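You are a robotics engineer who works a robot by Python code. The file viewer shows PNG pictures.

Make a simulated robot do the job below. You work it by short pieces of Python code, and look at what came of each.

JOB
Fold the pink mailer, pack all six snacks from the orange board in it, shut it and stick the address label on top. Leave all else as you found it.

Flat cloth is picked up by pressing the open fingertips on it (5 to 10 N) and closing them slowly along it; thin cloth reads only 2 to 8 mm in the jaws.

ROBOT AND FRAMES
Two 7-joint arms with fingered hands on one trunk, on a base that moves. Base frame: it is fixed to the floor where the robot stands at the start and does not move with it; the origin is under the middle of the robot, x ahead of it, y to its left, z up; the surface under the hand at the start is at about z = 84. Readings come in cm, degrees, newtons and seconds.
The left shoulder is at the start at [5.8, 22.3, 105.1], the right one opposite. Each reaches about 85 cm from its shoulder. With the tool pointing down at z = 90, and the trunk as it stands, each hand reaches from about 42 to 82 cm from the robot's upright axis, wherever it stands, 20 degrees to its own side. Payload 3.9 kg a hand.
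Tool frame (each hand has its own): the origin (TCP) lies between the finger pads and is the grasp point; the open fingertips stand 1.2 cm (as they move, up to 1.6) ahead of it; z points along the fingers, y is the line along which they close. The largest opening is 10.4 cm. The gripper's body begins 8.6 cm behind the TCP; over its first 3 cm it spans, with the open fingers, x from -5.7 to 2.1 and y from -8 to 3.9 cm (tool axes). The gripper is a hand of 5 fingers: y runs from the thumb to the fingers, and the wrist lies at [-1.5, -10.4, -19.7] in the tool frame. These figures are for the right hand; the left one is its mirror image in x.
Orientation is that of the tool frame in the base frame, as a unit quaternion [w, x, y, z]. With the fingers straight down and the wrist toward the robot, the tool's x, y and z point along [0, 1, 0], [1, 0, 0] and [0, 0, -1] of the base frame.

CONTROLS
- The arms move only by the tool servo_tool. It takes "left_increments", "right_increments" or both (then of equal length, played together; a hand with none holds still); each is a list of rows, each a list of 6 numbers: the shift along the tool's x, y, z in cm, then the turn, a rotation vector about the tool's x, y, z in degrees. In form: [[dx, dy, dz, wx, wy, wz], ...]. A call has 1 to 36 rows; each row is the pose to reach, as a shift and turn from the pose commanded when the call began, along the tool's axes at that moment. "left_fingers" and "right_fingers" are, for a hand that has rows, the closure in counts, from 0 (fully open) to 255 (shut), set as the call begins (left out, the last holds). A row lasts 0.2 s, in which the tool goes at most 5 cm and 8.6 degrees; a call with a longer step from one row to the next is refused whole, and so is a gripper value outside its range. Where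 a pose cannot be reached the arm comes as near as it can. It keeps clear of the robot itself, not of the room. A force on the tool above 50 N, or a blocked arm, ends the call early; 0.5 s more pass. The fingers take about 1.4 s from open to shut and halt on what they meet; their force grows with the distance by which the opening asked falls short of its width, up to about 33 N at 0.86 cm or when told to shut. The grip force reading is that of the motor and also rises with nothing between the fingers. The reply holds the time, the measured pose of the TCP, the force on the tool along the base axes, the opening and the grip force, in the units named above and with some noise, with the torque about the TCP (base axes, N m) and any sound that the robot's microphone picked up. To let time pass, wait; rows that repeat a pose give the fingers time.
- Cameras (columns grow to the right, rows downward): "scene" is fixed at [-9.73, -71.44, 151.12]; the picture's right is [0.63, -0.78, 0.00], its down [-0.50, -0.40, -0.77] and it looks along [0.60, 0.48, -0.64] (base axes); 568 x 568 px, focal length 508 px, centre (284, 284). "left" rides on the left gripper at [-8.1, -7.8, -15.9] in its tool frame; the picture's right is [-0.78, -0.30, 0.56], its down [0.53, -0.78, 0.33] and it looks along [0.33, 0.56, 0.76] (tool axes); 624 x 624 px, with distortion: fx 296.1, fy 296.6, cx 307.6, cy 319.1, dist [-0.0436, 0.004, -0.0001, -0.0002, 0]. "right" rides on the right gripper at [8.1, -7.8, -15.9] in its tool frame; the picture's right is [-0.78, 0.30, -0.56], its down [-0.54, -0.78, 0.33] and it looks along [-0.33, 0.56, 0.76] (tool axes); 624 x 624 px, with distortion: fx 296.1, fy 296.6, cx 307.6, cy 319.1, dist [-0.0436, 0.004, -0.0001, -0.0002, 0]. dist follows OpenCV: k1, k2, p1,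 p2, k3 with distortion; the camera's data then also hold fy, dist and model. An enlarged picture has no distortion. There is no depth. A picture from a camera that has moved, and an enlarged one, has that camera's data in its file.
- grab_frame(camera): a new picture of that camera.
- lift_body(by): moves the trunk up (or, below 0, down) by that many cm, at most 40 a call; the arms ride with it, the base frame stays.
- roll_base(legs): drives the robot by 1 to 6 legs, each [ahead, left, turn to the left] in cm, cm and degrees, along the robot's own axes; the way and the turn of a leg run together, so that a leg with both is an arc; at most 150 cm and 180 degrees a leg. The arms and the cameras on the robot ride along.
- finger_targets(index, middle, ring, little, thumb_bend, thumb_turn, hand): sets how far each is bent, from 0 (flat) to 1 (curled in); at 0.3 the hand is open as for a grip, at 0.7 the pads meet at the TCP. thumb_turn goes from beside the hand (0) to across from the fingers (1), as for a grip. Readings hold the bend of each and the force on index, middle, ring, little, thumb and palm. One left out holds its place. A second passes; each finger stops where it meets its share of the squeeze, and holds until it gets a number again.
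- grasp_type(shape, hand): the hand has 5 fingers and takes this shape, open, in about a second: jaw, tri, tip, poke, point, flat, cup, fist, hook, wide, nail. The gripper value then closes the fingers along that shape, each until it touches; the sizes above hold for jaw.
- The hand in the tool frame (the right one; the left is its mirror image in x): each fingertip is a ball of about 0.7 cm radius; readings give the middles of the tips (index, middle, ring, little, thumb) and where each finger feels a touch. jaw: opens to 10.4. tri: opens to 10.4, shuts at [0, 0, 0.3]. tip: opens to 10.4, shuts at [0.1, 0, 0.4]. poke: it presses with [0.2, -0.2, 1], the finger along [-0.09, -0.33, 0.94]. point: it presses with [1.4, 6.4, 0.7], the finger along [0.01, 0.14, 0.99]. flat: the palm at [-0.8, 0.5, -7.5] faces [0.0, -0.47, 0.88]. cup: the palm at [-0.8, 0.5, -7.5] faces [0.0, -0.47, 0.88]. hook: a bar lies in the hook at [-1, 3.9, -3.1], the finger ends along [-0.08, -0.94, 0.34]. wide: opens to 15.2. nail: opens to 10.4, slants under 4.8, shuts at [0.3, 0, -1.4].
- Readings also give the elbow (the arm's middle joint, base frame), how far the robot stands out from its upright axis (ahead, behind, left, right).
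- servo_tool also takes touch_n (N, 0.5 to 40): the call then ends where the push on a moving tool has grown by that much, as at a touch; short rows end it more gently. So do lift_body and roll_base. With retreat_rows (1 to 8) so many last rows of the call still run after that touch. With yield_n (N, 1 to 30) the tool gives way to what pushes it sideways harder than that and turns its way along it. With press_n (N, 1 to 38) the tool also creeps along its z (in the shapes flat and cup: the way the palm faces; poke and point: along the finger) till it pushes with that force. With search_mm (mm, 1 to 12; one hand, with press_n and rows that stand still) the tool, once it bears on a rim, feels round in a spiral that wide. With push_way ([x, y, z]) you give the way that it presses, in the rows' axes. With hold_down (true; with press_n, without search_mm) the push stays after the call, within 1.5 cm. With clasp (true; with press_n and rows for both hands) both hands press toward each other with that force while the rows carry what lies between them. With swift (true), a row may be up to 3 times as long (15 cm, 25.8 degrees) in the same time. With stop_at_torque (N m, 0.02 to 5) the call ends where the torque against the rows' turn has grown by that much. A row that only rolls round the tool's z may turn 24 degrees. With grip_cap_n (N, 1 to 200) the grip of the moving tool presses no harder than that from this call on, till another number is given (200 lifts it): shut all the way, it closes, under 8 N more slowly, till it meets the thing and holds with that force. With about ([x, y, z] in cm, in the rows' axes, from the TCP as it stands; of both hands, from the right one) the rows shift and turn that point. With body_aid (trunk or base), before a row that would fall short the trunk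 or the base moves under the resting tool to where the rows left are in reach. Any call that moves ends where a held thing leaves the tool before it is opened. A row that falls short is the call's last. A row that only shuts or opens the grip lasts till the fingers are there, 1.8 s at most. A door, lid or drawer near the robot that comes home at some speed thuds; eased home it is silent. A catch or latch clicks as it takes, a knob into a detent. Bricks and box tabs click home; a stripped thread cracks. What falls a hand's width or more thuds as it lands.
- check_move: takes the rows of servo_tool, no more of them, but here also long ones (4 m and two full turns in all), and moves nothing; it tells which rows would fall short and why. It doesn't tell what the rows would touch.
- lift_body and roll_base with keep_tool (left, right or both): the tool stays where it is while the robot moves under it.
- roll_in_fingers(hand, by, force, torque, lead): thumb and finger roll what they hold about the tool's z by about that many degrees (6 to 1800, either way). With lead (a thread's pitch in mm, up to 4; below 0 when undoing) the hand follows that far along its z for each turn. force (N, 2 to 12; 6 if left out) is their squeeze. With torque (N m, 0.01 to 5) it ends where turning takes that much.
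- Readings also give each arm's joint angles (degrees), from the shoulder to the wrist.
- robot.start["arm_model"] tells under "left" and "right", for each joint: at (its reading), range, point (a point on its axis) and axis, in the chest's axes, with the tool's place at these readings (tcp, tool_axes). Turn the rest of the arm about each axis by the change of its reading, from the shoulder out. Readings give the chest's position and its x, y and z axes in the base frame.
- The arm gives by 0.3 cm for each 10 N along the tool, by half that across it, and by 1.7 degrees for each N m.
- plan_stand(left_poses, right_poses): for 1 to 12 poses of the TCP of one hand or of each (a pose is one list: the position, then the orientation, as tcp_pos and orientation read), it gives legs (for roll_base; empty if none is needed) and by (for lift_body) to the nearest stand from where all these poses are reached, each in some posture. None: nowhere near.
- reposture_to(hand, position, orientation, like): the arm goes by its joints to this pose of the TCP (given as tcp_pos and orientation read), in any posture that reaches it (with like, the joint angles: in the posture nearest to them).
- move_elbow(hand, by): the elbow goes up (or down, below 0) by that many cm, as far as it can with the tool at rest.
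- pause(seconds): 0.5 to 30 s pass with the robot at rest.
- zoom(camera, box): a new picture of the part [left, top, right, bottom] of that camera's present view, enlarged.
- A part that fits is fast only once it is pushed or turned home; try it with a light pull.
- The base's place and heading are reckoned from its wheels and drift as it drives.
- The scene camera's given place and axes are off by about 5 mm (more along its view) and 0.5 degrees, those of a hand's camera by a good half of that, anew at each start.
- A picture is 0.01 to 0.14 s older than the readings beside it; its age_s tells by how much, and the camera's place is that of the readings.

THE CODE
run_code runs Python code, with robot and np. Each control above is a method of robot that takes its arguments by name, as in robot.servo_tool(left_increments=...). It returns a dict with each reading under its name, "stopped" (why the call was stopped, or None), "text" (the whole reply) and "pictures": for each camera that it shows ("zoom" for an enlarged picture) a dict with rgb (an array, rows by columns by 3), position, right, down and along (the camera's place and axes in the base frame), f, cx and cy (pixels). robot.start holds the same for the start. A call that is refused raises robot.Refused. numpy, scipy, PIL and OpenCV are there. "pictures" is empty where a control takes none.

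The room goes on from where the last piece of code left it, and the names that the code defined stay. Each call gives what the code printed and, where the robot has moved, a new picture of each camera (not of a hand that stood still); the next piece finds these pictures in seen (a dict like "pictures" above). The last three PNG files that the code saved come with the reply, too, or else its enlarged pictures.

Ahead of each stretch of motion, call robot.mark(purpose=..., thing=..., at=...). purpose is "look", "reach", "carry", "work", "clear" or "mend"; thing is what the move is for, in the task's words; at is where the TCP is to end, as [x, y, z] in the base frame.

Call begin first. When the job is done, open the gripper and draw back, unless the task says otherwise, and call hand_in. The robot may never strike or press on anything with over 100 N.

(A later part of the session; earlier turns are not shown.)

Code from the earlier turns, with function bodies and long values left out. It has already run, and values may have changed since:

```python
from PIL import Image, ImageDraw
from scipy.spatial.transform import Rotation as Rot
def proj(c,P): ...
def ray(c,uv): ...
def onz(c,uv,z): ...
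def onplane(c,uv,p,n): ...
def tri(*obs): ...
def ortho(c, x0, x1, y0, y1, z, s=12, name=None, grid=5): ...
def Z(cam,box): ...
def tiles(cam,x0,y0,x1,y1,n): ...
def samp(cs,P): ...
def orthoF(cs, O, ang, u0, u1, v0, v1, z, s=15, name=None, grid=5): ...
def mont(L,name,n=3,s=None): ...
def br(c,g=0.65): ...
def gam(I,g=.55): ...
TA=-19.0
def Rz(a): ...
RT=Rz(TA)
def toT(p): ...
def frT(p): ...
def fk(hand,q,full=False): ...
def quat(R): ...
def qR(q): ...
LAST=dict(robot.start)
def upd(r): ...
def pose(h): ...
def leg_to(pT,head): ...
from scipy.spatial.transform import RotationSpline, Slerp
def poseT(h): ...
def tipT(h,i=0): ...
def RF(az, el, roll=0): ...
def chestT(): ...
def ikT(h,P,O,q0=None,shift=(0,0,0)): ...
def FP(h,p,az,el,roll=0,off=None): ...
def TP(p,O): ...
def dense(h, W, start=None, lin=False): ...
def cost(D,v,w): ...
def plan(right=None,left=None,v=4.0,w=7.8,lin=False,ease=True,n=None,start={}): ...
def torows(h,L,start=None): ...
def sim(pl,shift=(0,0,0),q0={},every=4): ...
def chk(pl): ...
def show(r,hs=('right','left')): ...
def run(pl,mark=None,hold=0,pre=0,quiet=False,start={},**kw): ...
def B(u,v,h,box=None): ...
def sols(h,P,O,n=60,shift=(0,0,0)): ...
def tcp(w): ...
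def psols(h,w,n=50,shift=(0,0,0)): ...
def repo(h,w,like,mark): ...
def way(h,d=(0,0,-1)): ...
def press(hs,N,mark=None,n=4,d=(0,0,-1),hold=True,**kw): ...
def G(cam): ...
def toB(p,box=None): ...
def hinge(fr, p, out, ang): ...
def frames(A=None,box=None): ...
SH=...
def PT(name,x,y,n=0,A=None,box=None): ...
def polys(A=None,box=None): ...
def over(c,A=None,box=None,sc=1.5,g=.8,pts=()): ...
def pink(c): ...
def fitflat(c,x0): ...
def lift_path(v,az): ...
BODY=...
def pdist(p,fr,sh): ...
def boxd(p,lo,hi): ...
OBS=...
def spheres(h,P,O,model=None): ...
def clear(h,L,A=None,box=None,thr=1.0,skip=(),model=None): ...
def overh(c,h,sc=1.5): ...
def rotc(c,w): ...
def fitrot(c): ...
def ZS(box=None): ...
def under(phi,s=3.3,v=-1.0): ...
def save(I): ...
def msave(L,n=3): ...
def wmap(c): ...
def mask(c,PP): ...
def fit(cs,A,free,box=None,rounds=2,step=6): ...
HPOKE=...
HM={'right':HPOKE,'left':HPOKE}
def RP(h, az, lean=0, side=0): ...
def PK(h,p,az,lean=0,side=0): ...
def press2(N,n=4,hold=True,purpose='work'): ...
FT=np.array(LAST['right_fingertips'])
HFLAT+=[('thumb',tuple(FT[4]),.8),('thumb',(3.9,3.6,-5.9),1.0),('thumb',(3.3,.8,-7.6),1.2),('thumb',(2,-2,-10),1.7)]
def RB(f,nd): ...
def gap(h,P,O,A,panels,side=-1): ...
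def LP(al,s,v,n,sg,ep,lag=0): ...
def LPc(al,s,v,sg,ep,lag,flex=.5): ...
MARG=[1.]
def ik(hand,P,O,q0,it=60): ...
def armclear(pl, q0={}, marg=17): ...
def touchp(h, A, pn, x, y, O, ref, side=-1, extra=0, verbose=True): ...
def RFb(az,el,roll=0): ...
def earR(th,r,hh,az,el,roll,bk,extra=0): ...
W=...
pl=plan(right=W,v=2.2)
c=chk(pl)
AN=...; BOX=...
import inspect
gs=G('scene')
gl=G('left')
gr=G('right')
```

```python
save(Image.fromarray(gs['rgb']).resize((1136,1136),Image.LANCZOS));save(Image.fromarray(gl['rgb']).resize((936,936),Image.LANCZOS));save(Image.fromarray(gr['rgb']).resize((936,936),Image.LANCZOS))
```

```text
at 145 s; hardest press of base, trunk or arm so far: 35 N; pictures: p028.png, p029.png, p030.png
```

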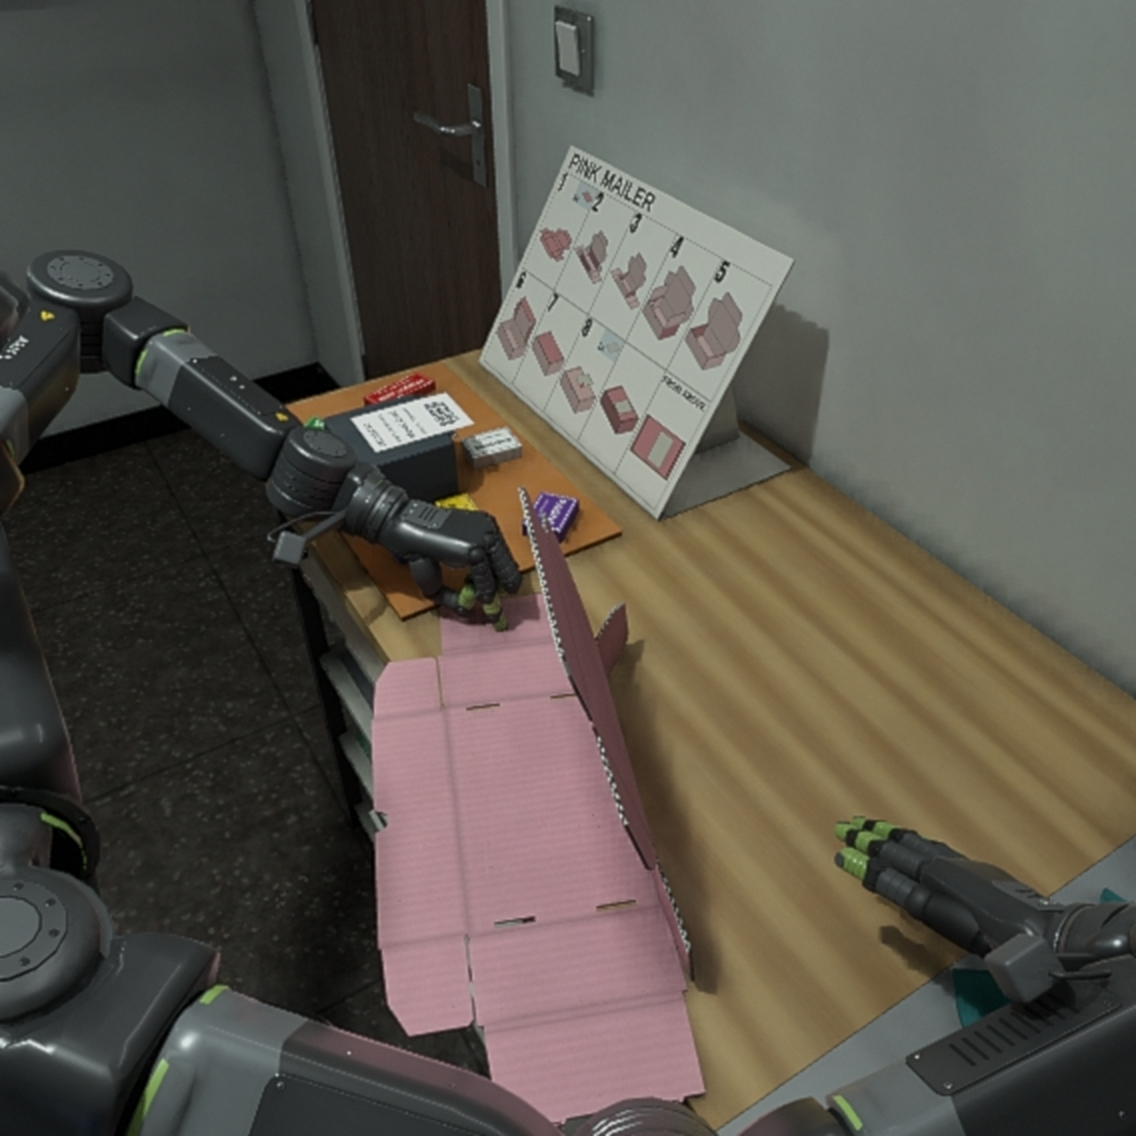

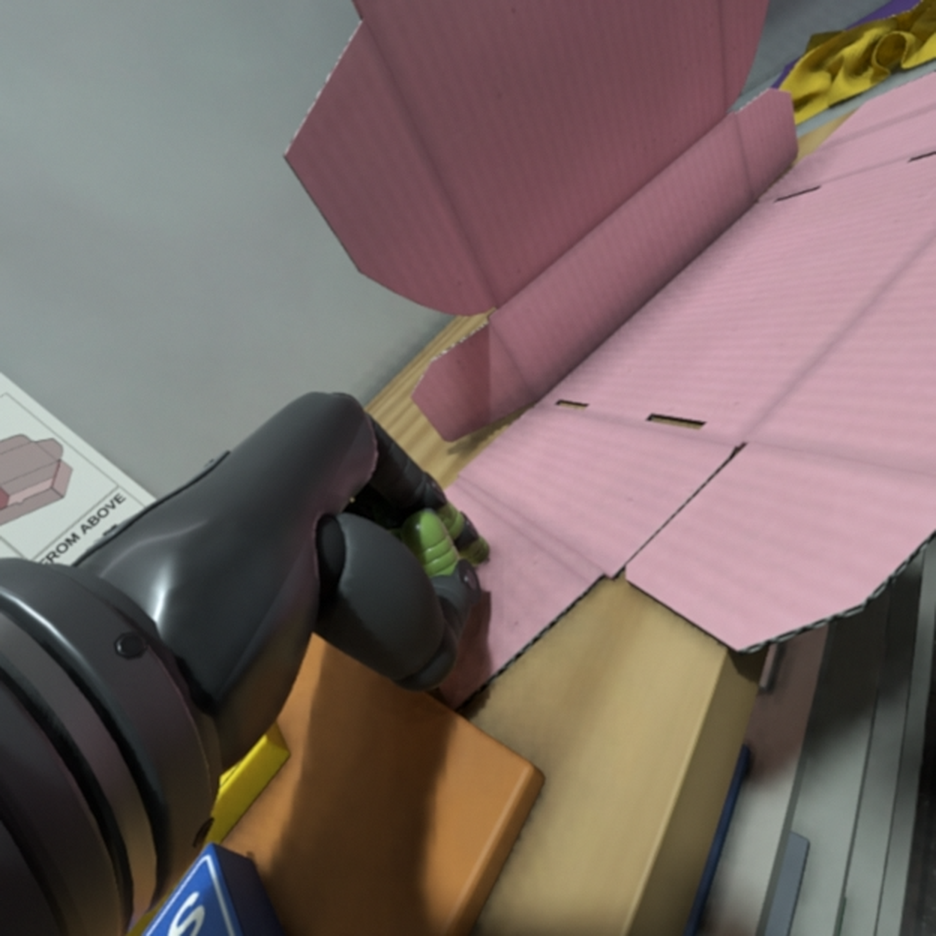

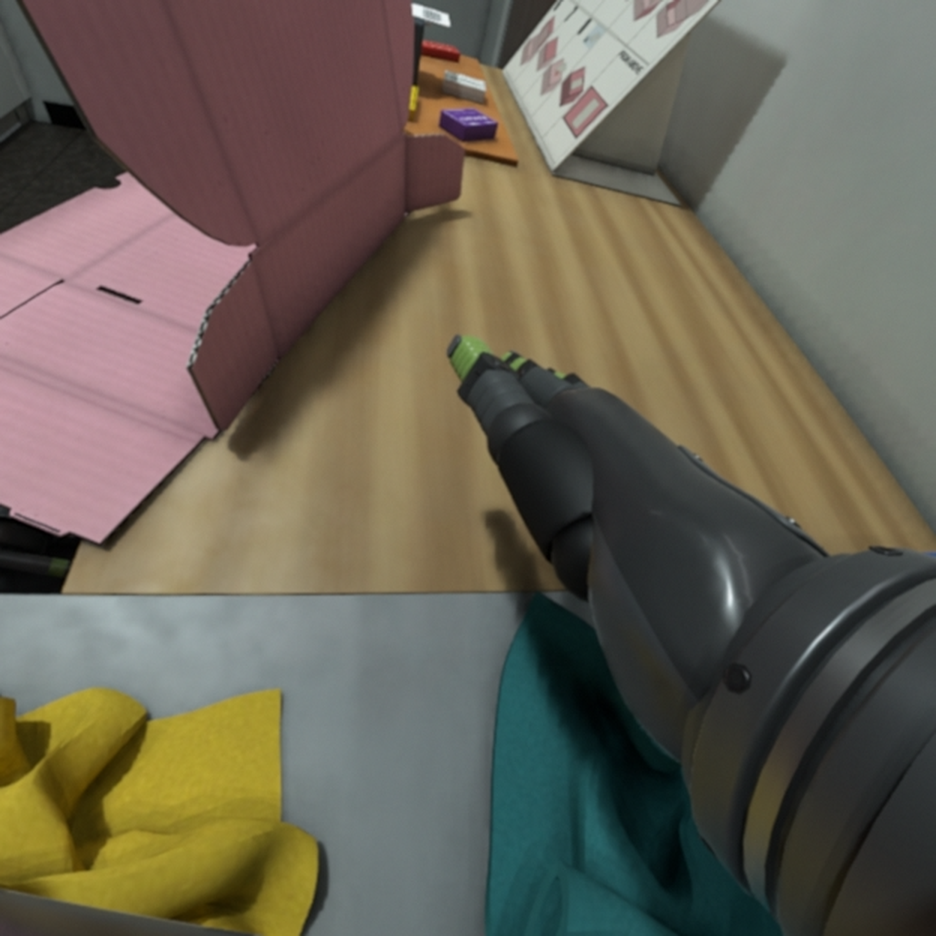

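```python
def HJAW(g):
    # rough jaw hand at opening g (right hand, tool frame)
    t=g/2+.72;k=g/10.4;L=list(BODY)
    for nm,x,dz,xm in(('i',.6,0,.7),('m',-1.1,.05,-1.1),('r',-2.75,-.35,-2.8),('l',-4.25,-1.55-.7*k,-4.6)):
        tip=np.array([x,t,.35+dz]);mcp=np.array([xm,3.2,-8.3])
        a=np.radians(-24+22*k);dip=tip-1.9*np.array([0,np.sin(a),np.cos(a)])
        pip=dip+(mcp-dip)*.42+np.array([0,.75-.15*k,0])
        L+=[(nm+'tip',tuple(tip),.7),(nm+'d',tuple((tip+dip)/2),.75),(nm+'dip',tuple(dip),.85),(nm+'mid',tuple((dip+pip)/2),.85),(nm+'pip',tuple(pip),.95),(nm+'prox',tuple((pip+mcp)/2),.9),(nm+'mcp',tuple(mcp),1.15)]
    tip=np.array([0,-t-.05,.25]);mc=np.array([.9,-4.5-.9*k,-5.6]);ip=(tip+mc)/2+np.array([0,-.3,0])
    L+=[('ttip',tuple(tip),.8),('td',tuple((tip+ip)/2),.9),('tip2',tuple(ip),1.05),('tp',tuple((ip+mc)/2),1.05),('tmcp',tuple(mc),1.2),('tmeta',(.9,-3.9,-8),1.6),('tbase',(.8,-2.8,-10),1.6)]
    return L
P,O=poseT('right');print(P,O)
print({n:c.round(1) for n,c,r in spheres('right',P,O,HJAW(10.4)) if 'tip' in n})
clear('right',[(P,O)],AN,thr=4,model=HJAW(10.4))
def wingR(A,beta=25,x=2.4,y=9.2,back=0,up=0):
    o,ex,ey,n=frames(A)['wR'];eu=frames(A)['lid'][1];b=np.radians(beta)
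    yy=-n;z=-ex*np.cos(b)-eu*np.sin(b);z-=yy*(z@yy);z/=np.linalg.norm(z)
    Ox=np.stack([np.cross(yy,z),yy,z],1)
    return TP(PT('wR',x,y,0,A)-back*z+np.array([0,0,up]),Ox)
for beta in(10,25,40):
    q=None
    for A in(AN,dict(AN,Bk=87,lid=-21),dict(AN,Bk=76,lid=-50),dict(AN,Bk=90,lid=-50)):
        w=wingR(A,beta);q,e,el,wr=ikT('right',*tcp(w),q);print(beta,A['Bk'],A['lid'],w[0],'q',q.round(0),'e %.1f'%e,el,wr)
print({k:[j['range'] for j in v['joints']] if 'joints' in v else v.keys() for k,v in robot.start['arm_model'].items()})
print(LAST['text'])
```

```text
[ 49.87 -52.53  86.63] [[-0.86  0.38 -0.35]
 [ 0.33  0.92  0.19]
 [ 0.4   0.05 -0.92]]
{'itip': array([ 51.5, -46.8,  86.8]), 'mtip': array([ 52.9, -47.4,  86.1]), 'rtip': array([ 54.5, -48. ,  85.8]), 'ltip': array([ 56.4, -48.8,  87. ]), 'ttip': array([ 47.5, -58. ,  86.1]), 'tip2': array([ 48.1, -58.4,  89. ])}
right clear<4: {'ttip/cloth': (-2.7, 0), 'td/cloth': (-1.3, 0), 'tip2/cloth': (-0.1, 0), 'rtip/table': (1.1, 0), 'ttip/grey': (1.3, 0), 'mtip/table': (1.4, 0), 'tp/cloth': (1.4, 0), 'rd/table': (1.9, 0), 'itip/table': (2.1, 0), 'md/table': (2.2, 0), 'ltip/table': (2.3, 0), 'rdip/table': (2.7, 0), 'td/grey': (2.7, 0), 'tmcp/cloth': (2.7, 0), 'id/table': (2.9, 0), 'mdip/table': (3.0, 0), 'ld/table': (3.1, 0), 'idip/table': (3.7, 0), 'lprox/cloth': (3.8, 0), 'lmcp/cloth': (3.8, 0), 'rmid/table': (3.9, 0), 'ltip/grey': (3.9, 0), 'ldip/table': (3.9, 0), 'tip2/grey': (3.9, 0), 'rtip/grey': (4.0, 0)}
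10 98.6666003255448 8.288525149557932 [ 36.74 -38.7   99.31] q [-45.  63.  47. 139. 125.  -6.  18.] e 0.0 [ -7.64 -65.66  96.15] [ 20.06 -53.58  98.4 ]
10 87 -21 [ 43.86 -41.68  98.9 ] q [-65.  83.  74. 123. 116. -25.  75.] e 0.0 [  0.71 -68.58 104.1 ] [ 28.8  -57.22 104.55]
10 76 -50 [ 49.1  -43.87  94.29] q [-65.  99.  70.  97. 139. -49.  84.] e 0.0 [  9.59 -67.89 106.42] [ 39.1  -61.53 103.69]
10 90 -50 [ 46.57 -42.81  96.38] q [-62.  92.  71. 109. 129. -41.  84.] e 0.0 [  5.57 -68.53 105.49] [ 34.54 -59.63 104.9 ]
25 98.6666003255448 8.288525149557932 [ 36.74 -38.7   99.31] q [ 80. 110. -80. 143. 163.   6. -14.] e 0.5 [ -6.27 -67.23 108.72] [ 19.63 -52.51 103.14]
25 87 -21 [ 43.86 -41.68  98.9 ] q [ 12. 117. -14. 119. 163. -21.  35.] e 0.0 [  3.92 -65.3  119.6 ] [ 31.1  -56.92 109.16]
25 76 -50 [ 49.1  -43.87  94.29] q [-36. 116.  28.  86. 163. -58.  60.] e 0.0 [ 14.83 -64.77 114.76] [ 43.71 -62.19 105.93]
25 90 -50 [ 46.57 -42.81  96.38] q [-19. 108.  21. 101. 149. -47.  63.] e 0.0 [  9.52 -66.72 113.92] [ 38.52 -60.02 108.18]
40 98.6666003255448 8.288525149557932 [ 36.74 -38.7   99.31] q [ 38. 122. -38. 143. 163.   9.  -5.] e 2.0 [ -3.77 -64.28 120.27] [ 20.69 -51.24 108.02]
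40 87 -21 [ 43.86 -41.68  98.9 ] q [  4. 129.  -7. 114. 163. -28.  34.] e 0.0 [  6.47 -61.5  125.3 ] [ 33.64 -55.36 113.36]
40 76 -50 [ 49.1  -43.87  94.29] q [-42. 125.  31.  75. 163. -71.  52.] e 0.0 [ 19.18 -61.98 116.15] [ 48.37 -61.5  108.03]
40 90 -50 [ 46.57 -42.81  96.38] q [-26. 118.  26.  92. 151. -58.  55.] e 0.0 [ 13.39 -64.41 117.26] [ 42.6  -59.09 111.19]
{'left': dict_keys(['at', 'range', 'point', 'axis', 'slides', 'tcp', 'tool_axes']), 'right': dict_keys(['at', 'range', 'point', 'axis', 'slides', 'tcp', 'tool_axes'])}
time: 0.0
left_tcp_pos: [48.21, -0.3, 105.46]
left_orientation: [-0.001, 0.707, 0.707, 0.0]
left_force: [0.4, 0.4, -1.0]
left_moment: [0.05, -0.03, -0.01]
left_finger_gap: 10.38
left_grip_force: 0.0
left_shape: jaw
left_bend: [0.3, 0.3, 0.3, 0.3, 0.3, 0.97]
left_finger forces: [0.1, 0.0, 0.0, 0.0, 0.0, 0.1]
left_fingertips: [[-0.61, 5.81, 0.34], [1.08, 5.88, 0.36], [2.78, 6.07, -0.05], [4.31, 5.69, -1.96], [-0.04, -5.87, 0.15]]
left_joint angles: [107.0, 12.6, -60.2, 101.1, 63.2, -115.2, 74.7]
left_elbow: [37.6, 27.87, 110.35]
right_tcp_pos: [30.24, -40.33, 105.98]
right_orientation: [-0.001, 0.707, 0.707, 0.001]
right_force: [1.3, -0.8, -0.4]
right_moment: [-0.01, 0.02, -0.02]
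right_finger_gap: 10.35
right_grip_force: 0.0
right_shape: jaw
right_bend: [0.3, 0.3, 0.3, 0.3, 0.3, 0.97]
right_finger forces: [0.1, 0.0, 0.0, 0.0, 0.0, 0.0]
right_fingertips: [[0.57, 5.84, 0.28], [-1.13, 5.93, 0.5], [-2.87, 5.84, 0.08], [-4.28, 5.66, -1.88], [-0.06, -5.93, 0.22]]
right_joint angles: [59.8, 132.3, -23.9, 127.2, 122.2, -62.4, 15.0]
right_elbow: [-9.3, -47.06, 120.24]
trunk travel left (down, up): [-17.5, 21.6]
robot x, y, heading: [-0.11, 0.09, -0.0]
stands out: [55.8, 42.4, 34.2, 54.7]
chest position: [1.88, -0.24, 105.72]
chest axes: [[0.986, 0.0003, -0.167], [0.0, 1.0, 0.0017], [0.167, -0.0016, 0.986]]
at 145 s; hardest press of base, trunk or arm so far: 35 N; pictures: none, as the robot has not moved
```

```python
ST=[None]
def baseT():
    x,y,th=LAST['robot x, y, heading'];return toT([x,y,0]),th-TA
def chestT():
    c,C=toT(LAST['chest position']),RT.T@np.array(LAST['chest axes']).T
    if ST[0] is not None:
        p,th=baseT();u,v,hd,dz=ST[0];R=Rz(hd-th);c=np.array([u,v,dz])+R@(c-p);C=R@C
    return c,C
print(baseT())
def RJ(az,pitch,roll=0):
    # tool z along heading az, pitched down; y up/forward
    return RF(az,pitch-45,roll) if roll==0 else Rot.from_rotvec(RF(az,pitch-45)[:,2]*np.radians(roll)).as_matrix()@RF(az,pitch-45)
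print(RJ(0,90).round(2),RJ(0,30).round(2))
for st in[(-15,-13.7,0,0),(-15,-5,-10,0),(-20,-8,-5,0)]:
    ST[0]=st;print('stand',st)
    for nm,w in[('wing0',wingR(AN,10)),('wing1',wingR(dict(AN,Bk=76,lid=-50),10)),('F0',TP(B(-11.3,-3,1.5),RJ(5,45))),('F90',TP(B(-7.1,-3,4),RJ(-22,90)))]:
        print(nm);psols('right',w,n=14)
ST[0]=None
```

```text
(array([ -2.85, -13.16,   0.  ]), -0.10000000000000142)
[[ 0.  1.  0.]
 [ 1.  0.  0.]
 [ 0.  0. -1.]] [[ 0.    0.5   0.87]
 [ 1.    0.    0.  ]
 [ 0.    0.87 -0.5 ]]
stand (-15, -13.7, 0, 0)
wing0
[ 34.   2.  35. 120.  64. -82.  31.] elbow [  6. -39.  76.] wrist [ 20. -54.  98.] margin 24
[  24.   21.   22.  120. -108.   61. -140.] elbow [ -0. -49.  76.] wrist [ 20. -54.  98.] margin 24
[  14.   54.    6.  120.  -98.   25. -129.] elbow [ -6. -63.  86.] wrist [ 20. -54.  98.] margin 24
[ 18.  77. -14. 120. -24.  -1. 170.] elbow [ -6. -68.  98.] wrist [ 20. -54.  98.] margin 2
[ 18.  77. -14. 120. -24.  -1. 171.] elbow [ -6. -68.  98.] wrist [ 20. -54.  98.] margin 1
[ 31.  83. -31. 120.  97.   7.  53.] elbow [ -6. -69. 101.] wrist [ 20. -54.  98.] margin 24
[  61.   86.  -64.  120.  -83.  -11. -125.] elbow [ -6. -69. 103.] wrist [ 20. -54.  98.] margin 24
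[-44.  96.  38. 120.  97.  18.  59.] elbow [ -5. -69. 107.] wrist [ 20. -54.  98.] margin 22
[ 138.   84. -145.  120.  -83.  -18. -121.] elbow [ -5. -69. 107.] wrist [ 20. -54.  98.] margin 2
[138.   1. 145. 120. 131. 105.  97.] elbow [ 17. -38. 124.] wrist [ 20. -54.  98.] margin 2
[139.   3. 146. 120. 129. 103.  95.] elbow [ 17. -39. 125.] wrist [ 20. -54.  98.] margin 1
[-26. 146. -16. 120. 111.  71.  77.] elbow [  8. -55. 126.] wrist [ 20. -54.  98.] margin 1
wing1
[ 64.  45. -22.  67. -85.  82. -86.] elbow [ 11. -59.  93.] wrist [ 39. -62. 104.] margin 33
[101.  59. -96.  67. 143. -57.  79.] elbow [  9. -64. 106.] wrist [ 39. -62. 104.] margin 21
[ 109.   -3.  109.   67.  -58. -106.   30.] elbow [ 23. -37. 110.] wrist [ 39. -62. 104.] margin 9
[-63. 124.  57.  67. 163. -52.  69.] elbow [  9. -63. 110.] wrist [ 39. -62. 104.] margin 1
[ 111.   -2.  113.   67.  -62. -103.   28.] elbow [ 23. -37. 111.] wrist [ 39. -62. 104.] margin 12
[ -58.  126.   47.   67.   -9.   51. -116.] elbow [ 10. -62. 112.] wrist [ 39. -62. 104.] margin 8
[ 126.   51. -143.   67.    1.   51. -122.] elbow [ 10. -61. 113.] wrist [ 39. -62. 104.] margin 4
[123.   6. 136.  67. -86. -88.  24.] elbow [ 21. -41. 117.] wrist [ 39. -62. 104.] margin 11
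[ 127.   11.  146.   67.   85.   81. -156.] elbow [ 20. -44. 119.] wrist [ 39. -62. 104.] margin 1
[ -46.  146.    2.   67. -138.  -58.   36.] elbow [ 14. -55. 119.] wrist [ 39. -62. 104.] margin 1
[ -46.  146.    2.   67. -138.  -58.   36.] elbow [ 14. -55. 119.] wrist [ 39. -62. 104.] margin 1
F0
F90
[ 106.   35.  -92.  125.   61. -102.  109.] elbow [ 18. -54. 108.] wrist [ 20. -23. 108.] margin 13
[ 112.   35.  -98.  125. -116.   97.  -69.] elbow [ 18. -53. 111.] wrist [ 20. -23. 108.] margin 18
[-65. 146.  79. 125.  65. -95. 112.] elbow [ 18. -53. 112.] wrist [ 20. -23. 108.] margin 1
[-65. 146.  79. 125.  65. -95. 112.] elbow [ 18. -53. 112.] wrist [ 20. -23. 108.] margin 1
stand (-15, -5, -10, 0)
wing0
[ 34.  26.  13. 103.  85. -60.  29.] elbow [ -2. -45.  80.] wrist [ 20. -54.  98.] margin 41
[ 46.   1.  36. 103.  65. -89.  21.] elbow [  7. -34.  80.] wrist [ 20. -54.  98.] margin 24
[ 43.  66. -30. 103. 140. -19.   3.] elbow [ -9. -59.  94.] wrist [ 20. -54.  98.] margin 24
[ 65.  74. -61. 103.   5.  16. 145.] elbow [ -9. -60. 100.] wrist [ 20. -54.  98.] margin 27
[ 66.  74. -62. 103.   5.  16. 145.] elbow [ -9. -60. 100.] wrist [ 20. -54.  98.] margin 27
[ 77.  75. -76. 103.  20.  16. 132.] elbow [ -9. -61. 102.] wrist [ 20. -54.  98.] margin 40
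[ 91.  75. -93. 103.  34.  18. 120.] elbow [ -9. -61. 104.] wrist [ 20. -54.  98.] margin 41
[ -65.  107.   59.  103. -127.  -23.  -74.] elbow [ -8. -61. 107.] wrist [ 20. -54.  98.] margin 1
[-65. 107.  59. 103.  53.  23. 106.] elbow [ -8. -61. 107.] wrist [ 20. -54.  98.] margin 1
[ -63.  107.   57.  103. -126.  -24.  -75.] elbow [ -8. -61. 107.] wrist [ 20. -54.  98.] margin 3
[ 133.   67. -146.  103. -111.  -31.  -84.] elbow [ -7. -60. 111.] wrist [ 20. -54.  98.] margin 1
[-35. 127.  11. 103.  85.  47.  90.] elbow [ -3. -57. 118.] wrist [ 20. -54.  98.] margin 20
[133.   2. 146. 103. 126. 101. 105.] elbow [ 14. -36. 122.] wrist [ 20. -54.  98.] margin 1
wing1
[ 84.  21.   6.  27.  56. -98.  67.] elbow [ 14. -45.  99.] wrist [ 39. -62. 104.] margin 17
[ 84.  21.   9.  27.  53. -99.  67.] elbow [ 14. -45.  99.] wrist [ 39. -62. 104.] margin 16
[  84.   25.   -8.   26. -110.   95. -111.] elbow [ 13. -47.  99.] wrist [ 39. -62. 104.] margin 20
[ 87.  30. -37.  26.  97. -88.  70.] elbow [ 12. -48. 101.] wrist [ 39. -62. 104.] margin 24
[ 96.  35. -81.  26. 138. -80.  65.] elbow [ 11. -50. 104.] wrist [ 39. -62. 104.] margin 24
[ 108.   31. -138.   26.   10.   77. -126.] elbow [ 12. -49. 108.] wrist [ 39. -62. 104.] margin 9
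[ 108.   31. -140.   26.   11.   77. -127.] elbow [ 12. -49. 108.] wrist [ 39. -62. 104.] margin 7
[109.  15. 146.  26. -94. -89.  42.] elbow [ 15. -43. 109.] wrist [ 39. -62. 104.] margin 1
F0
F90
[  85.   36.  -69.  122.   48. -106.   84.] elbow [ 10. -50.  99.] wrist [ 20. -23. 108.] margin 9
[  87.   37.  -71.  122.   49. -105.   85.] elbow [ 10. -51. 100.] wrist [ 20. -23. 108.] margin 10
[ 119.   37. -106.  122. -117.   83.  -81.] elbow [  9. -51. 114.] wrist [ 20. -23. 108.] margin 22
[-51. 146.  62. 122.  67. -74. 104.] elbow [  8. -49. 118.] wrist [ 20. -23. 108.] margin 1
[ -51.  146.   62.  122. -113.   74.  -77.] elbow [  8. -49. 118.] wrist [ 20. -23. 108.] margin 1
[-51. 146.  62. 122.  67. -74. 104.] elbow [  8. -49. 118.] wrist [ 20. -23. 108.] margin 1
[ -51.  146.   62.  122. -113.   74.  -77.] elbow [  8. -49. 118.] wrist [ 20. -23. 108.] margin 1
stand (-20, -8, -5, 0)
wing0
[ 53.  -6.  44. 100.  54. -93.  15.] elbow [  7. -31.  82.] wrist [ 20. -54.  98.] margin 17
[ 37.  55. -15. 100. 108. -26.  26.] elbow [ -8. -58.  89.] wrist [ 20. -54.  98.] margin 44
[  70.  -18.   66.  100.   34. -108.   -1.] elbow [ 12. -25.  90.] wrist [ 20. -54.  98.] margin 5
[  78.  -20.   76.  100. -155.  112.  171.] elbow [ 14. -24.  94.] wrist [ 20. -54.  98.] margin 1
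[  45.   65.  -33.  100.  -46.   16. -171.] elbow [ -9. -61.  94.] wrist [ 20. -54.  98.] margin 1
[ 72.  73. -69. 100.  19.  12. 133.] elbow [ -9. -63. 101.] wrist [ 20. -54.  98.] margin 39
[  82.   74.  -81.  100. -147.  -13.  -60.] elbow [ -9. -63. 102.] wrist [ 20. -54.  98.] margin 17
[  89.   74.  -90.  100. -138.  -15.  -67.] elbow [ -8. -63. 103.] wrist [ 20. -54.  98.] margin 26
[ -65.  108.   58.  100. -116.  -21.  -83.] elbow [ -7. -63. 107.] wrist [ 20. -54.  98.] margin 1
[ 127.   68. -138.  100. -107.  -27.  -89.] elbow [ -7. -62. 110.] wrist [ 20. -54.  98.] margin 9
[113. -15. 119. 100. 160. 114. 131.] elbow [ 15. -27. 112.] wrist [ 20. -54.  98.] margin 1
[-36. 146.  -6. 100. 105.  65.  90.] elbow [  2. -51. 123.] wrist [ 20. -54.  98.] margin 1
wing1
F0
[ 11.  19. -24. 139. -14. -56.  28.] elbow [-15. -41.  74.] wrist [  6. -28.  92.] margin 5
[ 22.  35. -38. 139. -20. -62.  50.] elbow [-11. -49.  79.] wrist [  6. -28.  92.] margin 5
[ 109.   40. -135.  139.  162.   89.  -60.] elbow [  7. -53. 108.] wrist [  6. -28.  92.] margin 2
F90
[ 113.   36. -101.  114.   62.  -87.   97.] elbow [  9. -51. 111.] wrist [ 20. -23. 108.] margin 28
[-58. 146.  68. 114.  66. -79. 101.] elbow [  8. -50. 116.] wrist [ 20. -23. 108.] margin 1
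[-58. 146.  68. 114.  66. -79. 101.] elbow [  8. -50. 116.] wrist [ 20. -23. 108.] margin 1
[-58. 146.  68. 114.  66. -79. 101.] elbow [  8. -50. 116.] wrist [ 20. -23. 108.] margin 1
[ -57.  146.   67.  114. -114.   78.  -79.] elbow [  8. -50. 116.] wrist [ 20. -23. 108.] margin 1
[ 137.   27. -130.  114. -107.   64.  -74.] elbow [  7. -46. 122.] wrist [ 20. -23. 108.] margin 17
at 145 s; hardest press of base, trunk or arm so far: 35 N; pictures: none, as the robot has not moved
```

```python
def wingR(A,beta=15,x=2.4,y=9.0,back=0,up=0,Ao=None):
    Ao=Ao or A;Ao=dict(Ao,wR=-12)
    o,ex,ey,n=frames(Ao)['wR'];eu=frames(Ao)['lid'][1];b=np.radians(beta)
    yy=-n;z=-ex*np.cos(b)-eu*np.sin(b);z-=yy*(z@yy);z/=np.linalg.norm(z)
    Ox=np.stack([np.cross(yy,z),yy,z],1)
    return TP(PT('wR',x,y,0,A)-back*z+np.array([0,0,up]),Ox)
A0=dict(AN,Bk=95,lid=3)
pre=wingR(AN,back=6.5,Ao=A0);g0=wingR(AN,Ao=A0)
P0,O0=poseT('right')
mid=TP((44,-53,94),Slerp([0,1],Rot.from_matrix([O0,pre[1]]))(.45).as_matrix())
pl=plan(right=[mid,pre]);clear('right',pl['right'],AN,thr=2.5,model=HFLAT);c=chk(pl);armclear(pl)
pl2=plan(right=[mid,pre,g0]);c=chk(pl2)
clear('right',[tcp(pre)],AN,thr=2.5,model=HJAW(10.4))
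clear('right',[tcp(g0)],AN,thr=1.5,model=HJAW(6))
As=[dict(AN,Bk=95-13*t,lid=3-51*t,wR=-12) for t in(.2,.4,.6,.8,1)]
Wb=[wingR(A,up=.2) for A in As]
pl3=plan(right=[mid,pre,g0]+Wb,v=5,w=8.5,n=34);c=chk(pl3);MARG[0]=15;sim(pl3,every=3);MARG[0]=1
```

```text
right clear<2.5: {}
13 rows: every row is in reach
right arm gap (0.5, 'grey', 11, np.float64(0.0)) elbow z [103, 103, 103, 103, 102, 101, 100, 99, 96, 93, 92, 91, 91] q [-28.  57.  55. 127. 122. -45.  32.] err 0.0
15 rows: every row is in reach
right clear<2.5: {}
right clear<1.5: {}
34 rows: every row is in reach
right 0 [  90.   53.  -73.   46.  126. -100.  -60.] err 0.0 elbow [ 24. -61. 102.] wrist [ 53. -67. 104.]
right 3 [ 87.  62. -69.  55. 135. -94. -48.] err 0.0 elbow [ 19. -64. 102.] wrist [ 49. -70. 104.]
right 6 [ 82.  73. -67.  67. 145. -84. -37.] err 0.0 elbow [ 14. -67. 102.] wrist [ 43. -72. 104.]
right 9 [ 45.  81. -29.  81. 149. -74. -25.] err 0.0 elbow [  7. -68. 101.] wrist [ 37. -73. 104.]
right 12 [ -8.  73.  32.  97. 141. -65.  -5.] err 0.0 elbow [  2. -67.  96.] wrist [ 31. -71. 104.]
right 15 [-21.  61.  50. 114. 130. -55.  17.] err 0.0 elbow [ -4. -65.  92.] wrist [ 24. -66. 104.]
right 18 [-30.  59.  52. 131. 118. -38.  36.] err 0.0 elbow [ -6. -65.  92.] wrist [ 21. -59. 103.]
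right 21 [-29.  72.  44. 127. 117. -30.  45.] err 0.0 elbow [ -2. -67.  97.] wrist [ 26. -57. 103.]
right 24 [-28.  81.  41. 119. 127. -34.  51.] err 0.0 elbow [  1. -68. 101.] wrist [ 30. -59. 104.]
right 27 [-28.  90.  37. 110. 140. -37.  53.] err 0.0 elbow [  4. -69. 105.] wrist [ 34. -60. 105.]
right 30 [-51.  96.  55. 101. 149. -44.  57.] err 0.1 elbow [  8. -68. 107.] wrist [ 37. -62. 104.]
right 31 [-51.  98.  54.  99. 149. -46.  62.] err 0.6 elbow [  8. -68. 107.] wrist [ 38. -62. 104.]
right 32 [-51.  99.  54.  98. 149. -48.  65.] err 1.0 elbow [  9. -68. 107.] wrist [ 38. -62. 104.]
right 33 [-51.  99.  54.  98. 149. -48.  66.] err 1.2 elbow [  9. -68. 108.] wrist [ 39. -62. 104.]
at 145 s; hardest press of base, trunk or arm so far: 35 N; pictures: scene
```

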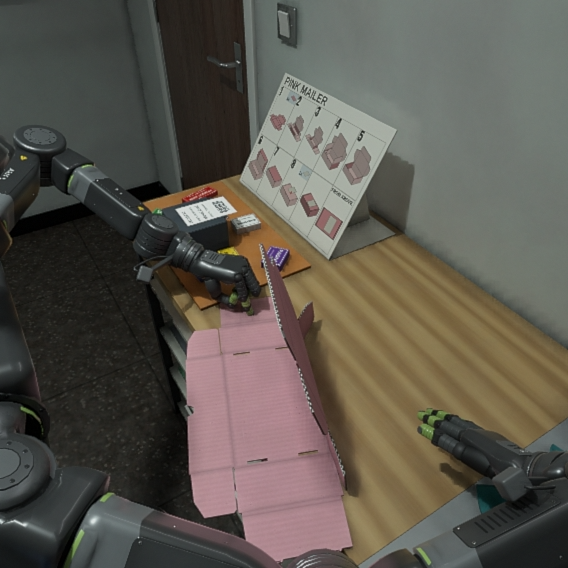

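```python
P,O=pose('right')
robot.mark(purpose='reach',thing='pink mailer lid',at=[round(float(x),1) for x in P+np.array([0,0,12])])
r=upd(robot.lift_body(by=12,keep_tool='left'));show(r)
print(chestT(),LAST['stands out'],LAST['trunk travel left (down, up)'])
```

```text
t 147.9 stopped: None []
right tcpT [ 49.6  -52.58  98.5 ] indexT [ 53.06 -43.7  101.59] F_T [0.06 0.13 0.3 ] ff [0.0, 0.1, 0.1, 0.0, 0.0, 0.0] gap 0.0 
   q [82.2, 31.3, -19.5, 14.1, 66.5, -114.2, -74.8] elbowT [ 27.32 -52.32 114.83]
left tcpT [45.22 -6.01 84.91] indexT [45.35 -6.42 84.74] F_T [ 1.23 -3.28 19.9 ] ff [20.2, 0.0, 0.0, 0.1, 0.0, 0.0] gap 0.0 
   q [68.0, 51.0, -98.7, 105.3, -6.1, -9.1, 80.9] elbowT [ 19.12  32.74 108.92]
  | left_touch: [[-0.09, 0.31, 0.77], -, -, -, -]
  | hardest press of base, trunk or arm so far: 35 N
  | stops so far: 1
(array([ -5.03, -13.68, 118.22]), array([[ 1.  ,  0.  ,  0.03],
       [-0.  ,  1.  , -0.  ],
       [-0.03,  0.  ,  1.  ]])) [62.7, 37.0, 53.4, 58.5] [-29.5, 9.7]
at 148 s; hardest press of base, trunk or arm so far: 35 N; pictures: scene, right
```

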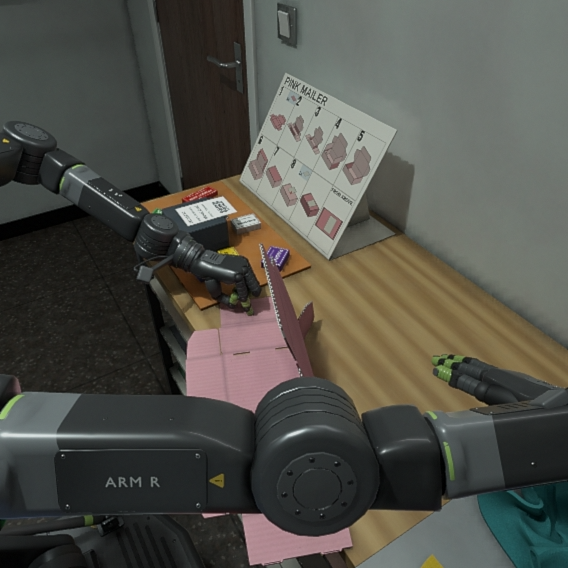

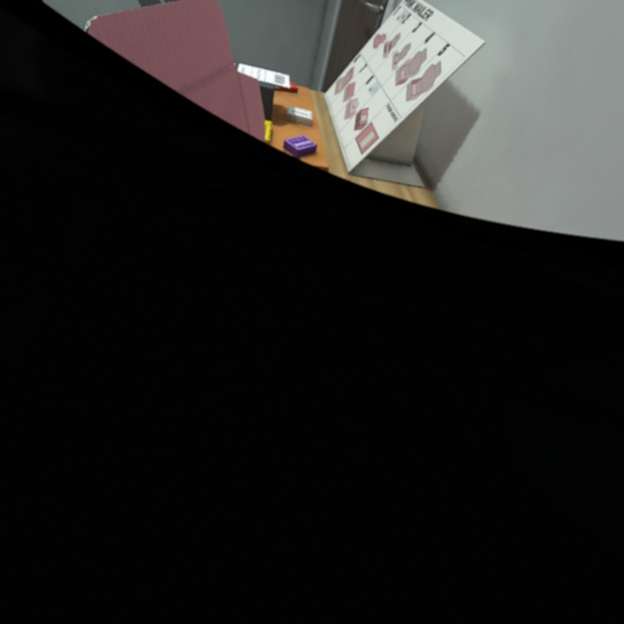

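```python
P0,O0=poseT('right')
mid=TP((41,-51,100),Slerp([0,1],Rot.from_matrix([O0,pre[1]]))(.5).as_matrix())
pl=plan(right=[mid,pre]);clear('right',pl['right'],AN,thr=2.5,model=HJAW(10.4));clear('right',pl['right'],AN,thr=2.5,model=HFLAT);c=chk(pl);armclear(pl)
pl3=plan(right=[mid,pre,g0]+Wb,v=5,w=8.5,n=30);c=chk(pl3);MARG[0]=15;sim(pl3,every=3);MARG[0]=1
```

```text
right clear<2.5: {}
right clear<2.5: {}
13 rows: every row is in reach
right arm gap (2.3, 'cloth', 12, np.float64(1.0)) elbow z [115, 114, 114, 113, 112, 111, 110, 110, 109, 107, 106, 105, 105] q [ 61.  37. -42.   3. 147. -98. -36.] err 20.0
30 rows: every row is in reach
right 0 [  88.   31. -106.    3.  149. -100.  -78.] err 5.4 elbow [ 28. -51. 116.] wrist [ 54. -67. 114.]
right 1 [  87.   32. -102.    3.  149. -100.  -74.] err 6.1 elbow [ 27. -52. 115.] wrist [ 53. -68. 113.]
right 2 [  86.   34.  -97.    3.  149. -100.  -70.] err 6.9 elbow [ 27. -52. 115.] wrist [ 52. -69. 112.]
right 3 [  84.   35.  -93.    3.  149. -100.  -66.] err 7.7 elbow [ 27. -53. 114.] wrist [ 51. -71. 111.]
right 4 [  82.   36.  -89.    3.  149. -100.  -63.] err 8.5 elbow [ 26. -54. 114.] wrist [ 50. -72. 110.]
right 5 [  81.   37.  -84.    3.  149. -100.  -59.] err 9.4 elbow [ 26. -54. 113.] wrist [ 49. -73. 108.]
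right 6 [  79.   38.  -80.    3.  149. -100.  -56.] err 10.3 elbow [ 25. -55. 112.] wrist [ 48. -74. 107.]
right 7 [  77.   39.  -76.    3.  149. -100.  -53.] err 11.1 elbow [ 25. -55. 112.] wrist [ 47. -74. 106.]
right 8 [  75.   40.  -71.    3.  149. -100.  -50.] err 12.0 elbow [ 24. -55. 111.] wrist [ 46. -75. 104.]
right 9 [  73.   40.  -67.    3.  149. -100.  -47.] err 12.9 elbow [ 24. -56. 110.] wrist [ 45. -75. 103.]
right 10 [  71.   40.  -63.    3.  149. -100.  -45.] err 13.9 elbow [ 23. -56. 110.] wrist [ 45. -76. 101.]
right 11 [  69.   41.  -58.    3.  149. -100.  -42.] err 14.9 elbow [ 23. -56. 109.] wrist [ 44. -76. 100.]
right 12 [  66.   41.  -54.    3.  149. -100.  -40.] err 15.9 elbow [ 23. -56. 108.] wrist [ 43. -76.  98.]
right 13 [  64.   40.  -50.    3.  149. -100.  -38.] err 17.1 elbow [ 22. -56. 107.] wrist [ 43. -76.  96.]
right 14 [  62.   39.  -46.    3.  149. -100.  -36.] err 18.5 elbow [ 22. -56. 106.] wrist [ 42. -75.  94.]
right 15 [  60.   36.  -43.    3.  149. -100.  -36.] err 19.9 elbow [ 23. -54. 105.] wrist [ 43. -72.  92.]
right 16 [  59.   33.  -42.    3.  149. -100.  -38.] err 20.3 elbow [ 23. -52. 104.] wrist [ 45. -69.  90.]
right 17 [  59.   30.  -42.    3.  149. -100.  -38.] err 19.6 elbow [ 24. -51. 104.] wrist [ 46. -66.  89.]
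right 18 [  62.   31.  -47.    3.  149. -100.  -31.] err 18.1 elbow [ 25. -51. 105.] wrist [ 47. -67.  92.]
right 19 [  65.   32.  -52.    3.  149. -100.  -24.] err 16.9 elbow [ 25. -52. 106.] wrist [ 47. -68.  94.]
right 20 [  66.   32.  -56.    3.  149. -100.  -17.] err 15.9 elbow [ 25. -52. 107.] wrist [ 48. -68.  95.]
right 21 [  67.   32.  -59.    3.  149. -100.  -11.] err 15.0 elbow [ 25. -52. 107.] wrist [ 48. -68.  96.]
right 22 [  68.   32.  -63.    3.  149. -100.   -5.] err 14.1 elbow [ 25. -52. 108.] wrist [ 49. -68.  97.]
right 23 [  69.   32.  -66.    3.  149. -100.    1.] err 13.1 elbow [ 26. -52. 108.] wrist [ 49. -68.  98.]
right 24 [  70.   32.  -68.    3.  149. -100.    7.] err 12.1 elbow [ 26. -52. 108.] wrist [ 49. -68.  98.]
right 25 [  70.   32.  -71.    3.  149. -100.   12.] err 11.1 elbow [ 26. -52. 108.] wrist [ 49. -68.  99.]
right 26 [  70.   32.  -73.    3.  149. -100.   18.] err 10.1 elbow [ 26. -52. 108.] wrist [ 49. -68.  99.]
right 27 [  70.   32.  -74.    3.  149. -100.   23.] err 9.1 elbow [ 26. -52. 108.] wrist [ 49. -68.  98.]
right 28 [  70.   32.  -75.    3.  149. -100.   26.] err 8.4 elbow [ 26. -51. 108.] wrist [ 50. -68.  98.]
right 29 [  70.   32.  -76.    3.  149. -100.   28.] err 8.1 elbow [ 26. -51. 108.] wrist [ 50. -68.  98.]
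at 148 s; hardest press of base, trunk or arm so far: 35 N; pictures: scene
```

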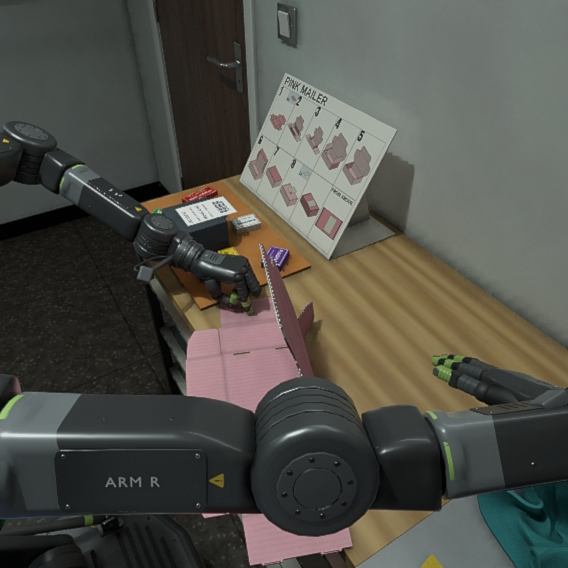

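```python
psols('right',pre,n=40)
def jpath(h,q1,q0=None,n=15):
    q0=np.array(LAST[h+'_joint angles'] if q0 is None else q0);c,C=chestT();L=[];E=[]
    for t in np.linspace(0,1,n):
        P,O,pts,_=fk(h,q0+t*(np.array(q1)-q0),True);L.append((c+C@P,C@O));E.append((c+C@pts[3],c+C@pts[5]))
    return L,E
q,e,el,wr=ikT('right',*tcp(pre),[30,70,-20,115,120,-40,10]);print(q,e,el,wr)
L,E=jpath('right',q);print(np.round([l[0] for l in L]),np.round([e[0] for e in E]))
clear('right',L,AN,thr=3,model=HFLAT)
MARG[0]=15;sim(plan(right=[g0]+Wb,start={'right':tcp(pre)}),q0={'right':q},every=2);MARG[0]=1
```

```text
[  11.    9.   49.  115.  -97.   95. -159.] elbow [  5. -43.  87.] wrist [ 21. -62. 104.] margin 13
[   9.   11.   48.  115.  -96.   93. -158.] elbow [  4. -43.  87.] wrist [ 21. -62. 104.] margin 14
[  9.  11.  48. 115.  84. -93.  22.] elbow [  4. -43.  87.] wrist [ 21. -62. 104.] margin 22
[  8.  12.  47. 115.  85. -91.  22.] elbow [  3. -44.  87.] wrist [ 21. -62. 104.] margin 24
[   3.   16.   43.  115.  -91.   84. -158.] elbow [  1. -46.  87.] wrist [ 21. -62. 104.] margin 14
[ -5.  26.  37. 115.  97. -71.  21.] elbow [ -3. -51.  89.] wrist [ 21. -62. 104.] margin 29
[-14.  36.  33. 115. 105. -57.  19.] elbow [ -7. -56.  93.] wrist [ 21. -62. 104.] margin 29
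[ -19.   42.   31.  115.  -69.   50. -164.] elbow [ -8. -59.  95.] wrist [ 21. -62. 104.] margin 8
[-26.  51.  29. 115. 122. -41.   9.] elbow [ -9. -62. 100.] wrist [ 21. -62. 104.] margin 29
[-49.  70.  33. 115. -15.  26. 154.] elbow [ -8. -67. 111.] wrist [ 21. -62. 104.] margin 17
[-52.  72.  34. 115. -11.  26. 150.] elbow [ -8. -67. 111.] wrist [ 21. -62. 104.] margin 14
[ 124.  107. -143.  115.   -4.   25.  145.] elbow [ -7. -68. 112.] wrist [ 21. -62. 104.] margin 4
[ 107.  102. -131.  115.   13.   26.  129.] elbow [ -6. -68. 115.] wrist [ 21. -62. 104.] margin 16
[ 102.  101. -127.  115. -163.  -26.  -54.] elbow [ -6. -68. 116.] wrist [ 21. -62. 104.] margin 1
[ 100.  101. -125.  115.   18.   26.  125.] elbow [ -6. -68. 116.] wrist [ 21. -62. 104.] margin 22
[  94.  100. -120.  115. -159.  -27.  -58.] elbow [ -5. -68. 117.] wrist [ 21. -62. 104.] margin 5
[  84.   99. -112.  115. -154.  -28.  -62.] elbow [ -5. -68. 118.] wrist [ 21. -62. 104.] margin 10
[  79.   99. -108.  115.   28.   28.  117.] elbow [ -5. -68. 118.] wrist [ 21. -62. 104.] margin 29
[ 15. 101. -53. 115.  50.  36.  99.] elbow [ -1. -68. 123.] wrist [ 21. -62. 104.] margin 29
[  10.  102.  -48.  115. -128.  -37.  -83.] elbow [ -1. -68. 124.] wrist [ 21. -62. 104.] margin 29
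[169.  71. 146. 115.  63.  45.  90.] elbow [  3. -67. 127.] wrist [ 21. -62. 104.] margin 1
[ 114.   16.  136.  115.  -71. -114.  -95.] elbow [ 28. -46. 129.] wrist [ 21. -62. 104.] margin 1
[ 115.   16.  136.  115.  -71. -114.  -95.] elbow [ 28. -46. 129.] wrist [ 21. -62. 104.] margin 1
[ 116.   17.  137.  115.  -72. -112.  -95.] elbow [ 28. -47. 129.] wrist [ 21. -62. 104.] margin 3
[119.  20. 139. 115. 105. 108.  83.] elbow [ 27. -49. 130.] wrist [ 21. -62. 104.] margin 7
[-29. 122. -28. 115.  76.  60.  83.] elbow [  9. -64. 131.] wrist [ 21. -62. 104.] margin 25
[127.  30. 145. 115.  97.  95.  81.] elbow [ 23. -53. 133.] wrist [ 21. -62. 104.] margin 2
[ -47.  142.  -32.  115.  -89.  -85. -100.] elbow [ 19. -57. 134.] wrist [ 21. -62. 104.] margin 5
[-35.07  60.5   28.57 115.36 138.84 -31.86  -3.79] 0.0004430388128998805 [ -9.01 -64.79 104.88] [ 21.13 -61.79 103.73]
[[ 50. -53.  99.]
 [ 51. -52.  95.]
 [ 51. -53.  92.]
 [ 51. -53.  90.]
 [ 51. -53.  89.]
 [ 50. -54.  88.]
 [ 49. -55.  88.]
 [ 47. -55.  89.]
 [ 46. -55.  90.]
 [ 44. -55.  91.]
 [ 43. -54.  93.]
 [ 41. -52.  95.]
 [ 39. -50.  97.]
 [ 37. -48.  99.]
 [ 35. -45. 101.]] [[ 27. -52. 115.]
 [ 26. -53. 111.]
 [ 24. -55. 108.]
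 [ 21. -56. 105.]
 [ 19. -57. 102.]
 [ 16. -58. 100.]
 [ 12. -59.  99.]
 [  9. -59.  98.]
 [  6. -60.  97.]
 [  3. -61.  98.]
 [ -0. -62.  98.]
 [ -3. -63. 100.]
 [ -6. -63. 101.]
 [ -7. -64. 103.]
 [ -9. -65. 105.]]
right clear<3: {'tip/cloth': (2.1, 6), 'fing/cloth': (2.9, 6)}
right 0 [-34.  61.  25. 118. 138. -27.  -4.] err 0.0 elbow [ -9. -65. 105.] wrist [ 21. -60. 103.]
right 2 [-19.  70.   5. 116. 139. -18.   2.] err 0.0 elbow [ -3. -67. 107.] wrist [ 25. -57. 103.]
right 4 [  3.  77. -16. 108. 142. -23.  17.] err 0.0 elbow [  1. -68. 110.] wrist [ 29. -58. 104.]
right 6 [ 22.  75. -32. 100. 136. -33.  36.] err 0.0 elbow [  4. -67. 110.] wrist [ 33. -60. 105.]
right 8 [ 32.  70. -39.  90. 132. -45.  50.] err 0.0 elbow [  6. -66. 108.] wrist [ 36. -61. 104.]
right 10 [ 38.  65. -43.  81. 131. -55.  58.] err 0.0 elbow [  9. -65. 107.] wrist [ 39. -63. 103.]
right 11 [ 39.  64. -43.  79. 131. -57.  60.] err 0.0 elbow [  9. -65. 107.] wrist [ 39. -63. 102.]
at 148 s; hardest press of base, trunk or arm so far: 35 N; pictures: none, as the robot has not moved
```

```python
m1=TP((38.5,-49.5,101),Slerp([0,1],Rot.from_matrix([O0,pre[1]]))(.68).as_matrix())
pl=plan(right=[m1]);c=chk(pl);clear('right',pl['right'],AN,thr=2.5,model=HFLAT);clear('right',[tcp(m1)],AN,thr=3,model=HJAW(10.4))
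if 'every row' in c['text']:
    r=run(pl,('reach','pink mailer lid'))
    if not r['stopped']:
        r=upd(robot.grasp_type(shape='jaw',hand='right'));print(r['right_fingertips'],r['right_bend']);HM['right']=HJAW(10.4)
```

```text
9 rows: every row is in reach
right clear<2.5: {}
right clear<3: {}
t 151.0 stopped: None []
right tcpT [ 38.72 -49.66 100.9 ] indexT [ 47.57 -48.67 105.49] F_T [-0.79 -0.17 -0.3 ] ff [0.0, 0.0, 0.0, 0.0, 0.0, 0.0] gap 0.0 
   q [10.2, 50.1, 18.2, 89.2, 115.0, -80.0, -6.2] elbowT [  3.46 -61.49  97.88]
  | left_touch: [[-0.15, 0.26, 0.75], -, -, -, -]
  | right joints allow a turn about the tool's z of: [170.0, -70.0]
  | hardest press of base, trunk or arm so far: 35 N
  | stops so far: 1
[[0.62, 6.01, 0.19], [-1.08, 6.12, 0.44], [-2.75, 6.26, -0.08], [-4.43, 6.12, -2.14], [0.72, -5.25, 0.42]] [0.29, 0.29, 0.28, 0.23, 0.17, 0.91]
at 152 s; hardest press of base, trunk or arm so far: 35 N; pictures: scene, right
```

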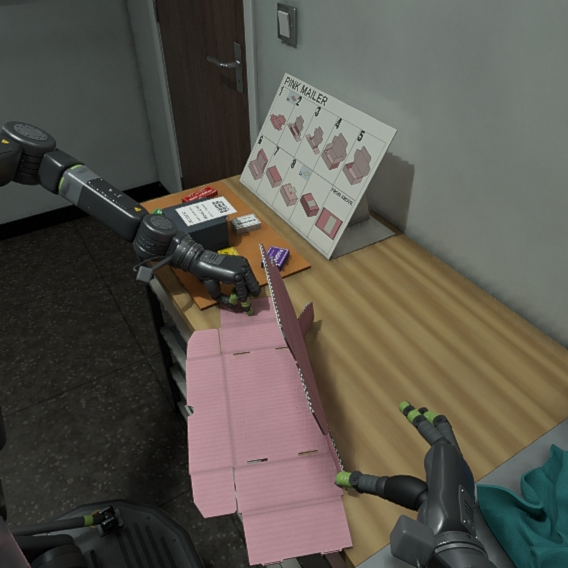

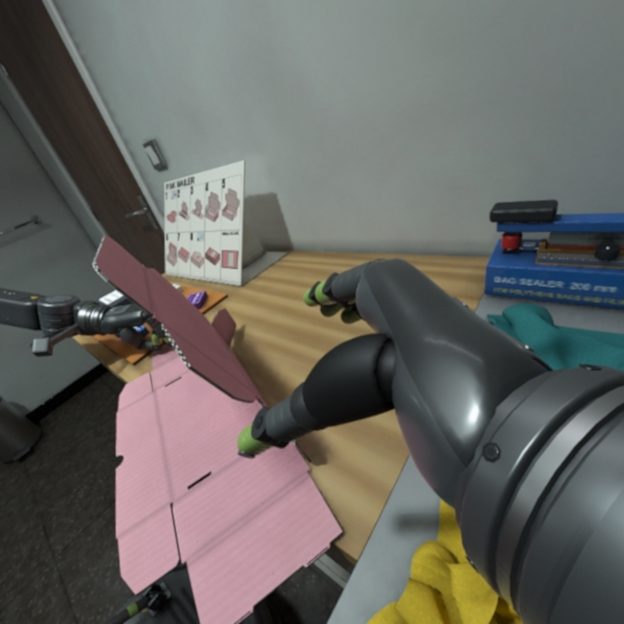

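```python
def ohand(c,h,model,sc=1.0,I=None,pose_=None):
    I=I or br(c,.7).resize((int(c['rgb'].shape[1]*sc),int(c['rgb'].shape[0]*sc)),Image.BICUBIC);D=ImageDraw.Draw(I,'RGBA')
    for n,p,r in spheres(h,*(pose_ or poseT(h)),model):
        d=(frT(p)-c['position'])@np.array(c['along'])
        if d<3:continue
        u,v=proj(c,frT(p))*sc;rr=r*c['f']/d*sc;D.ellipse([u-rr,v-rr,u+rr,v+rr],outline=(255,255,0,160))
    return I
gs=ZS();gl=G('left');gr=G('right')
AN,BOX=fit([gs,gl,gr],AN,['x','y','a','Bk','lid','wR'],BOX)
z1=ZS([320,380,510,568])
save(ohand(z1,'right',HJAW(10.4),1.4));save(over(gr,AN,BOX,1.5))
```

```text
{'Bk': np.float64(99.6), 'lid': np.float64(6.8), 'wR': np.float64(-0.6)} [ 38.34 -25.74  84.15] -22.6
at 152 s; hardest press of base, trunk or arm so far: 35 N; pictures: p031.png, p032.png
```

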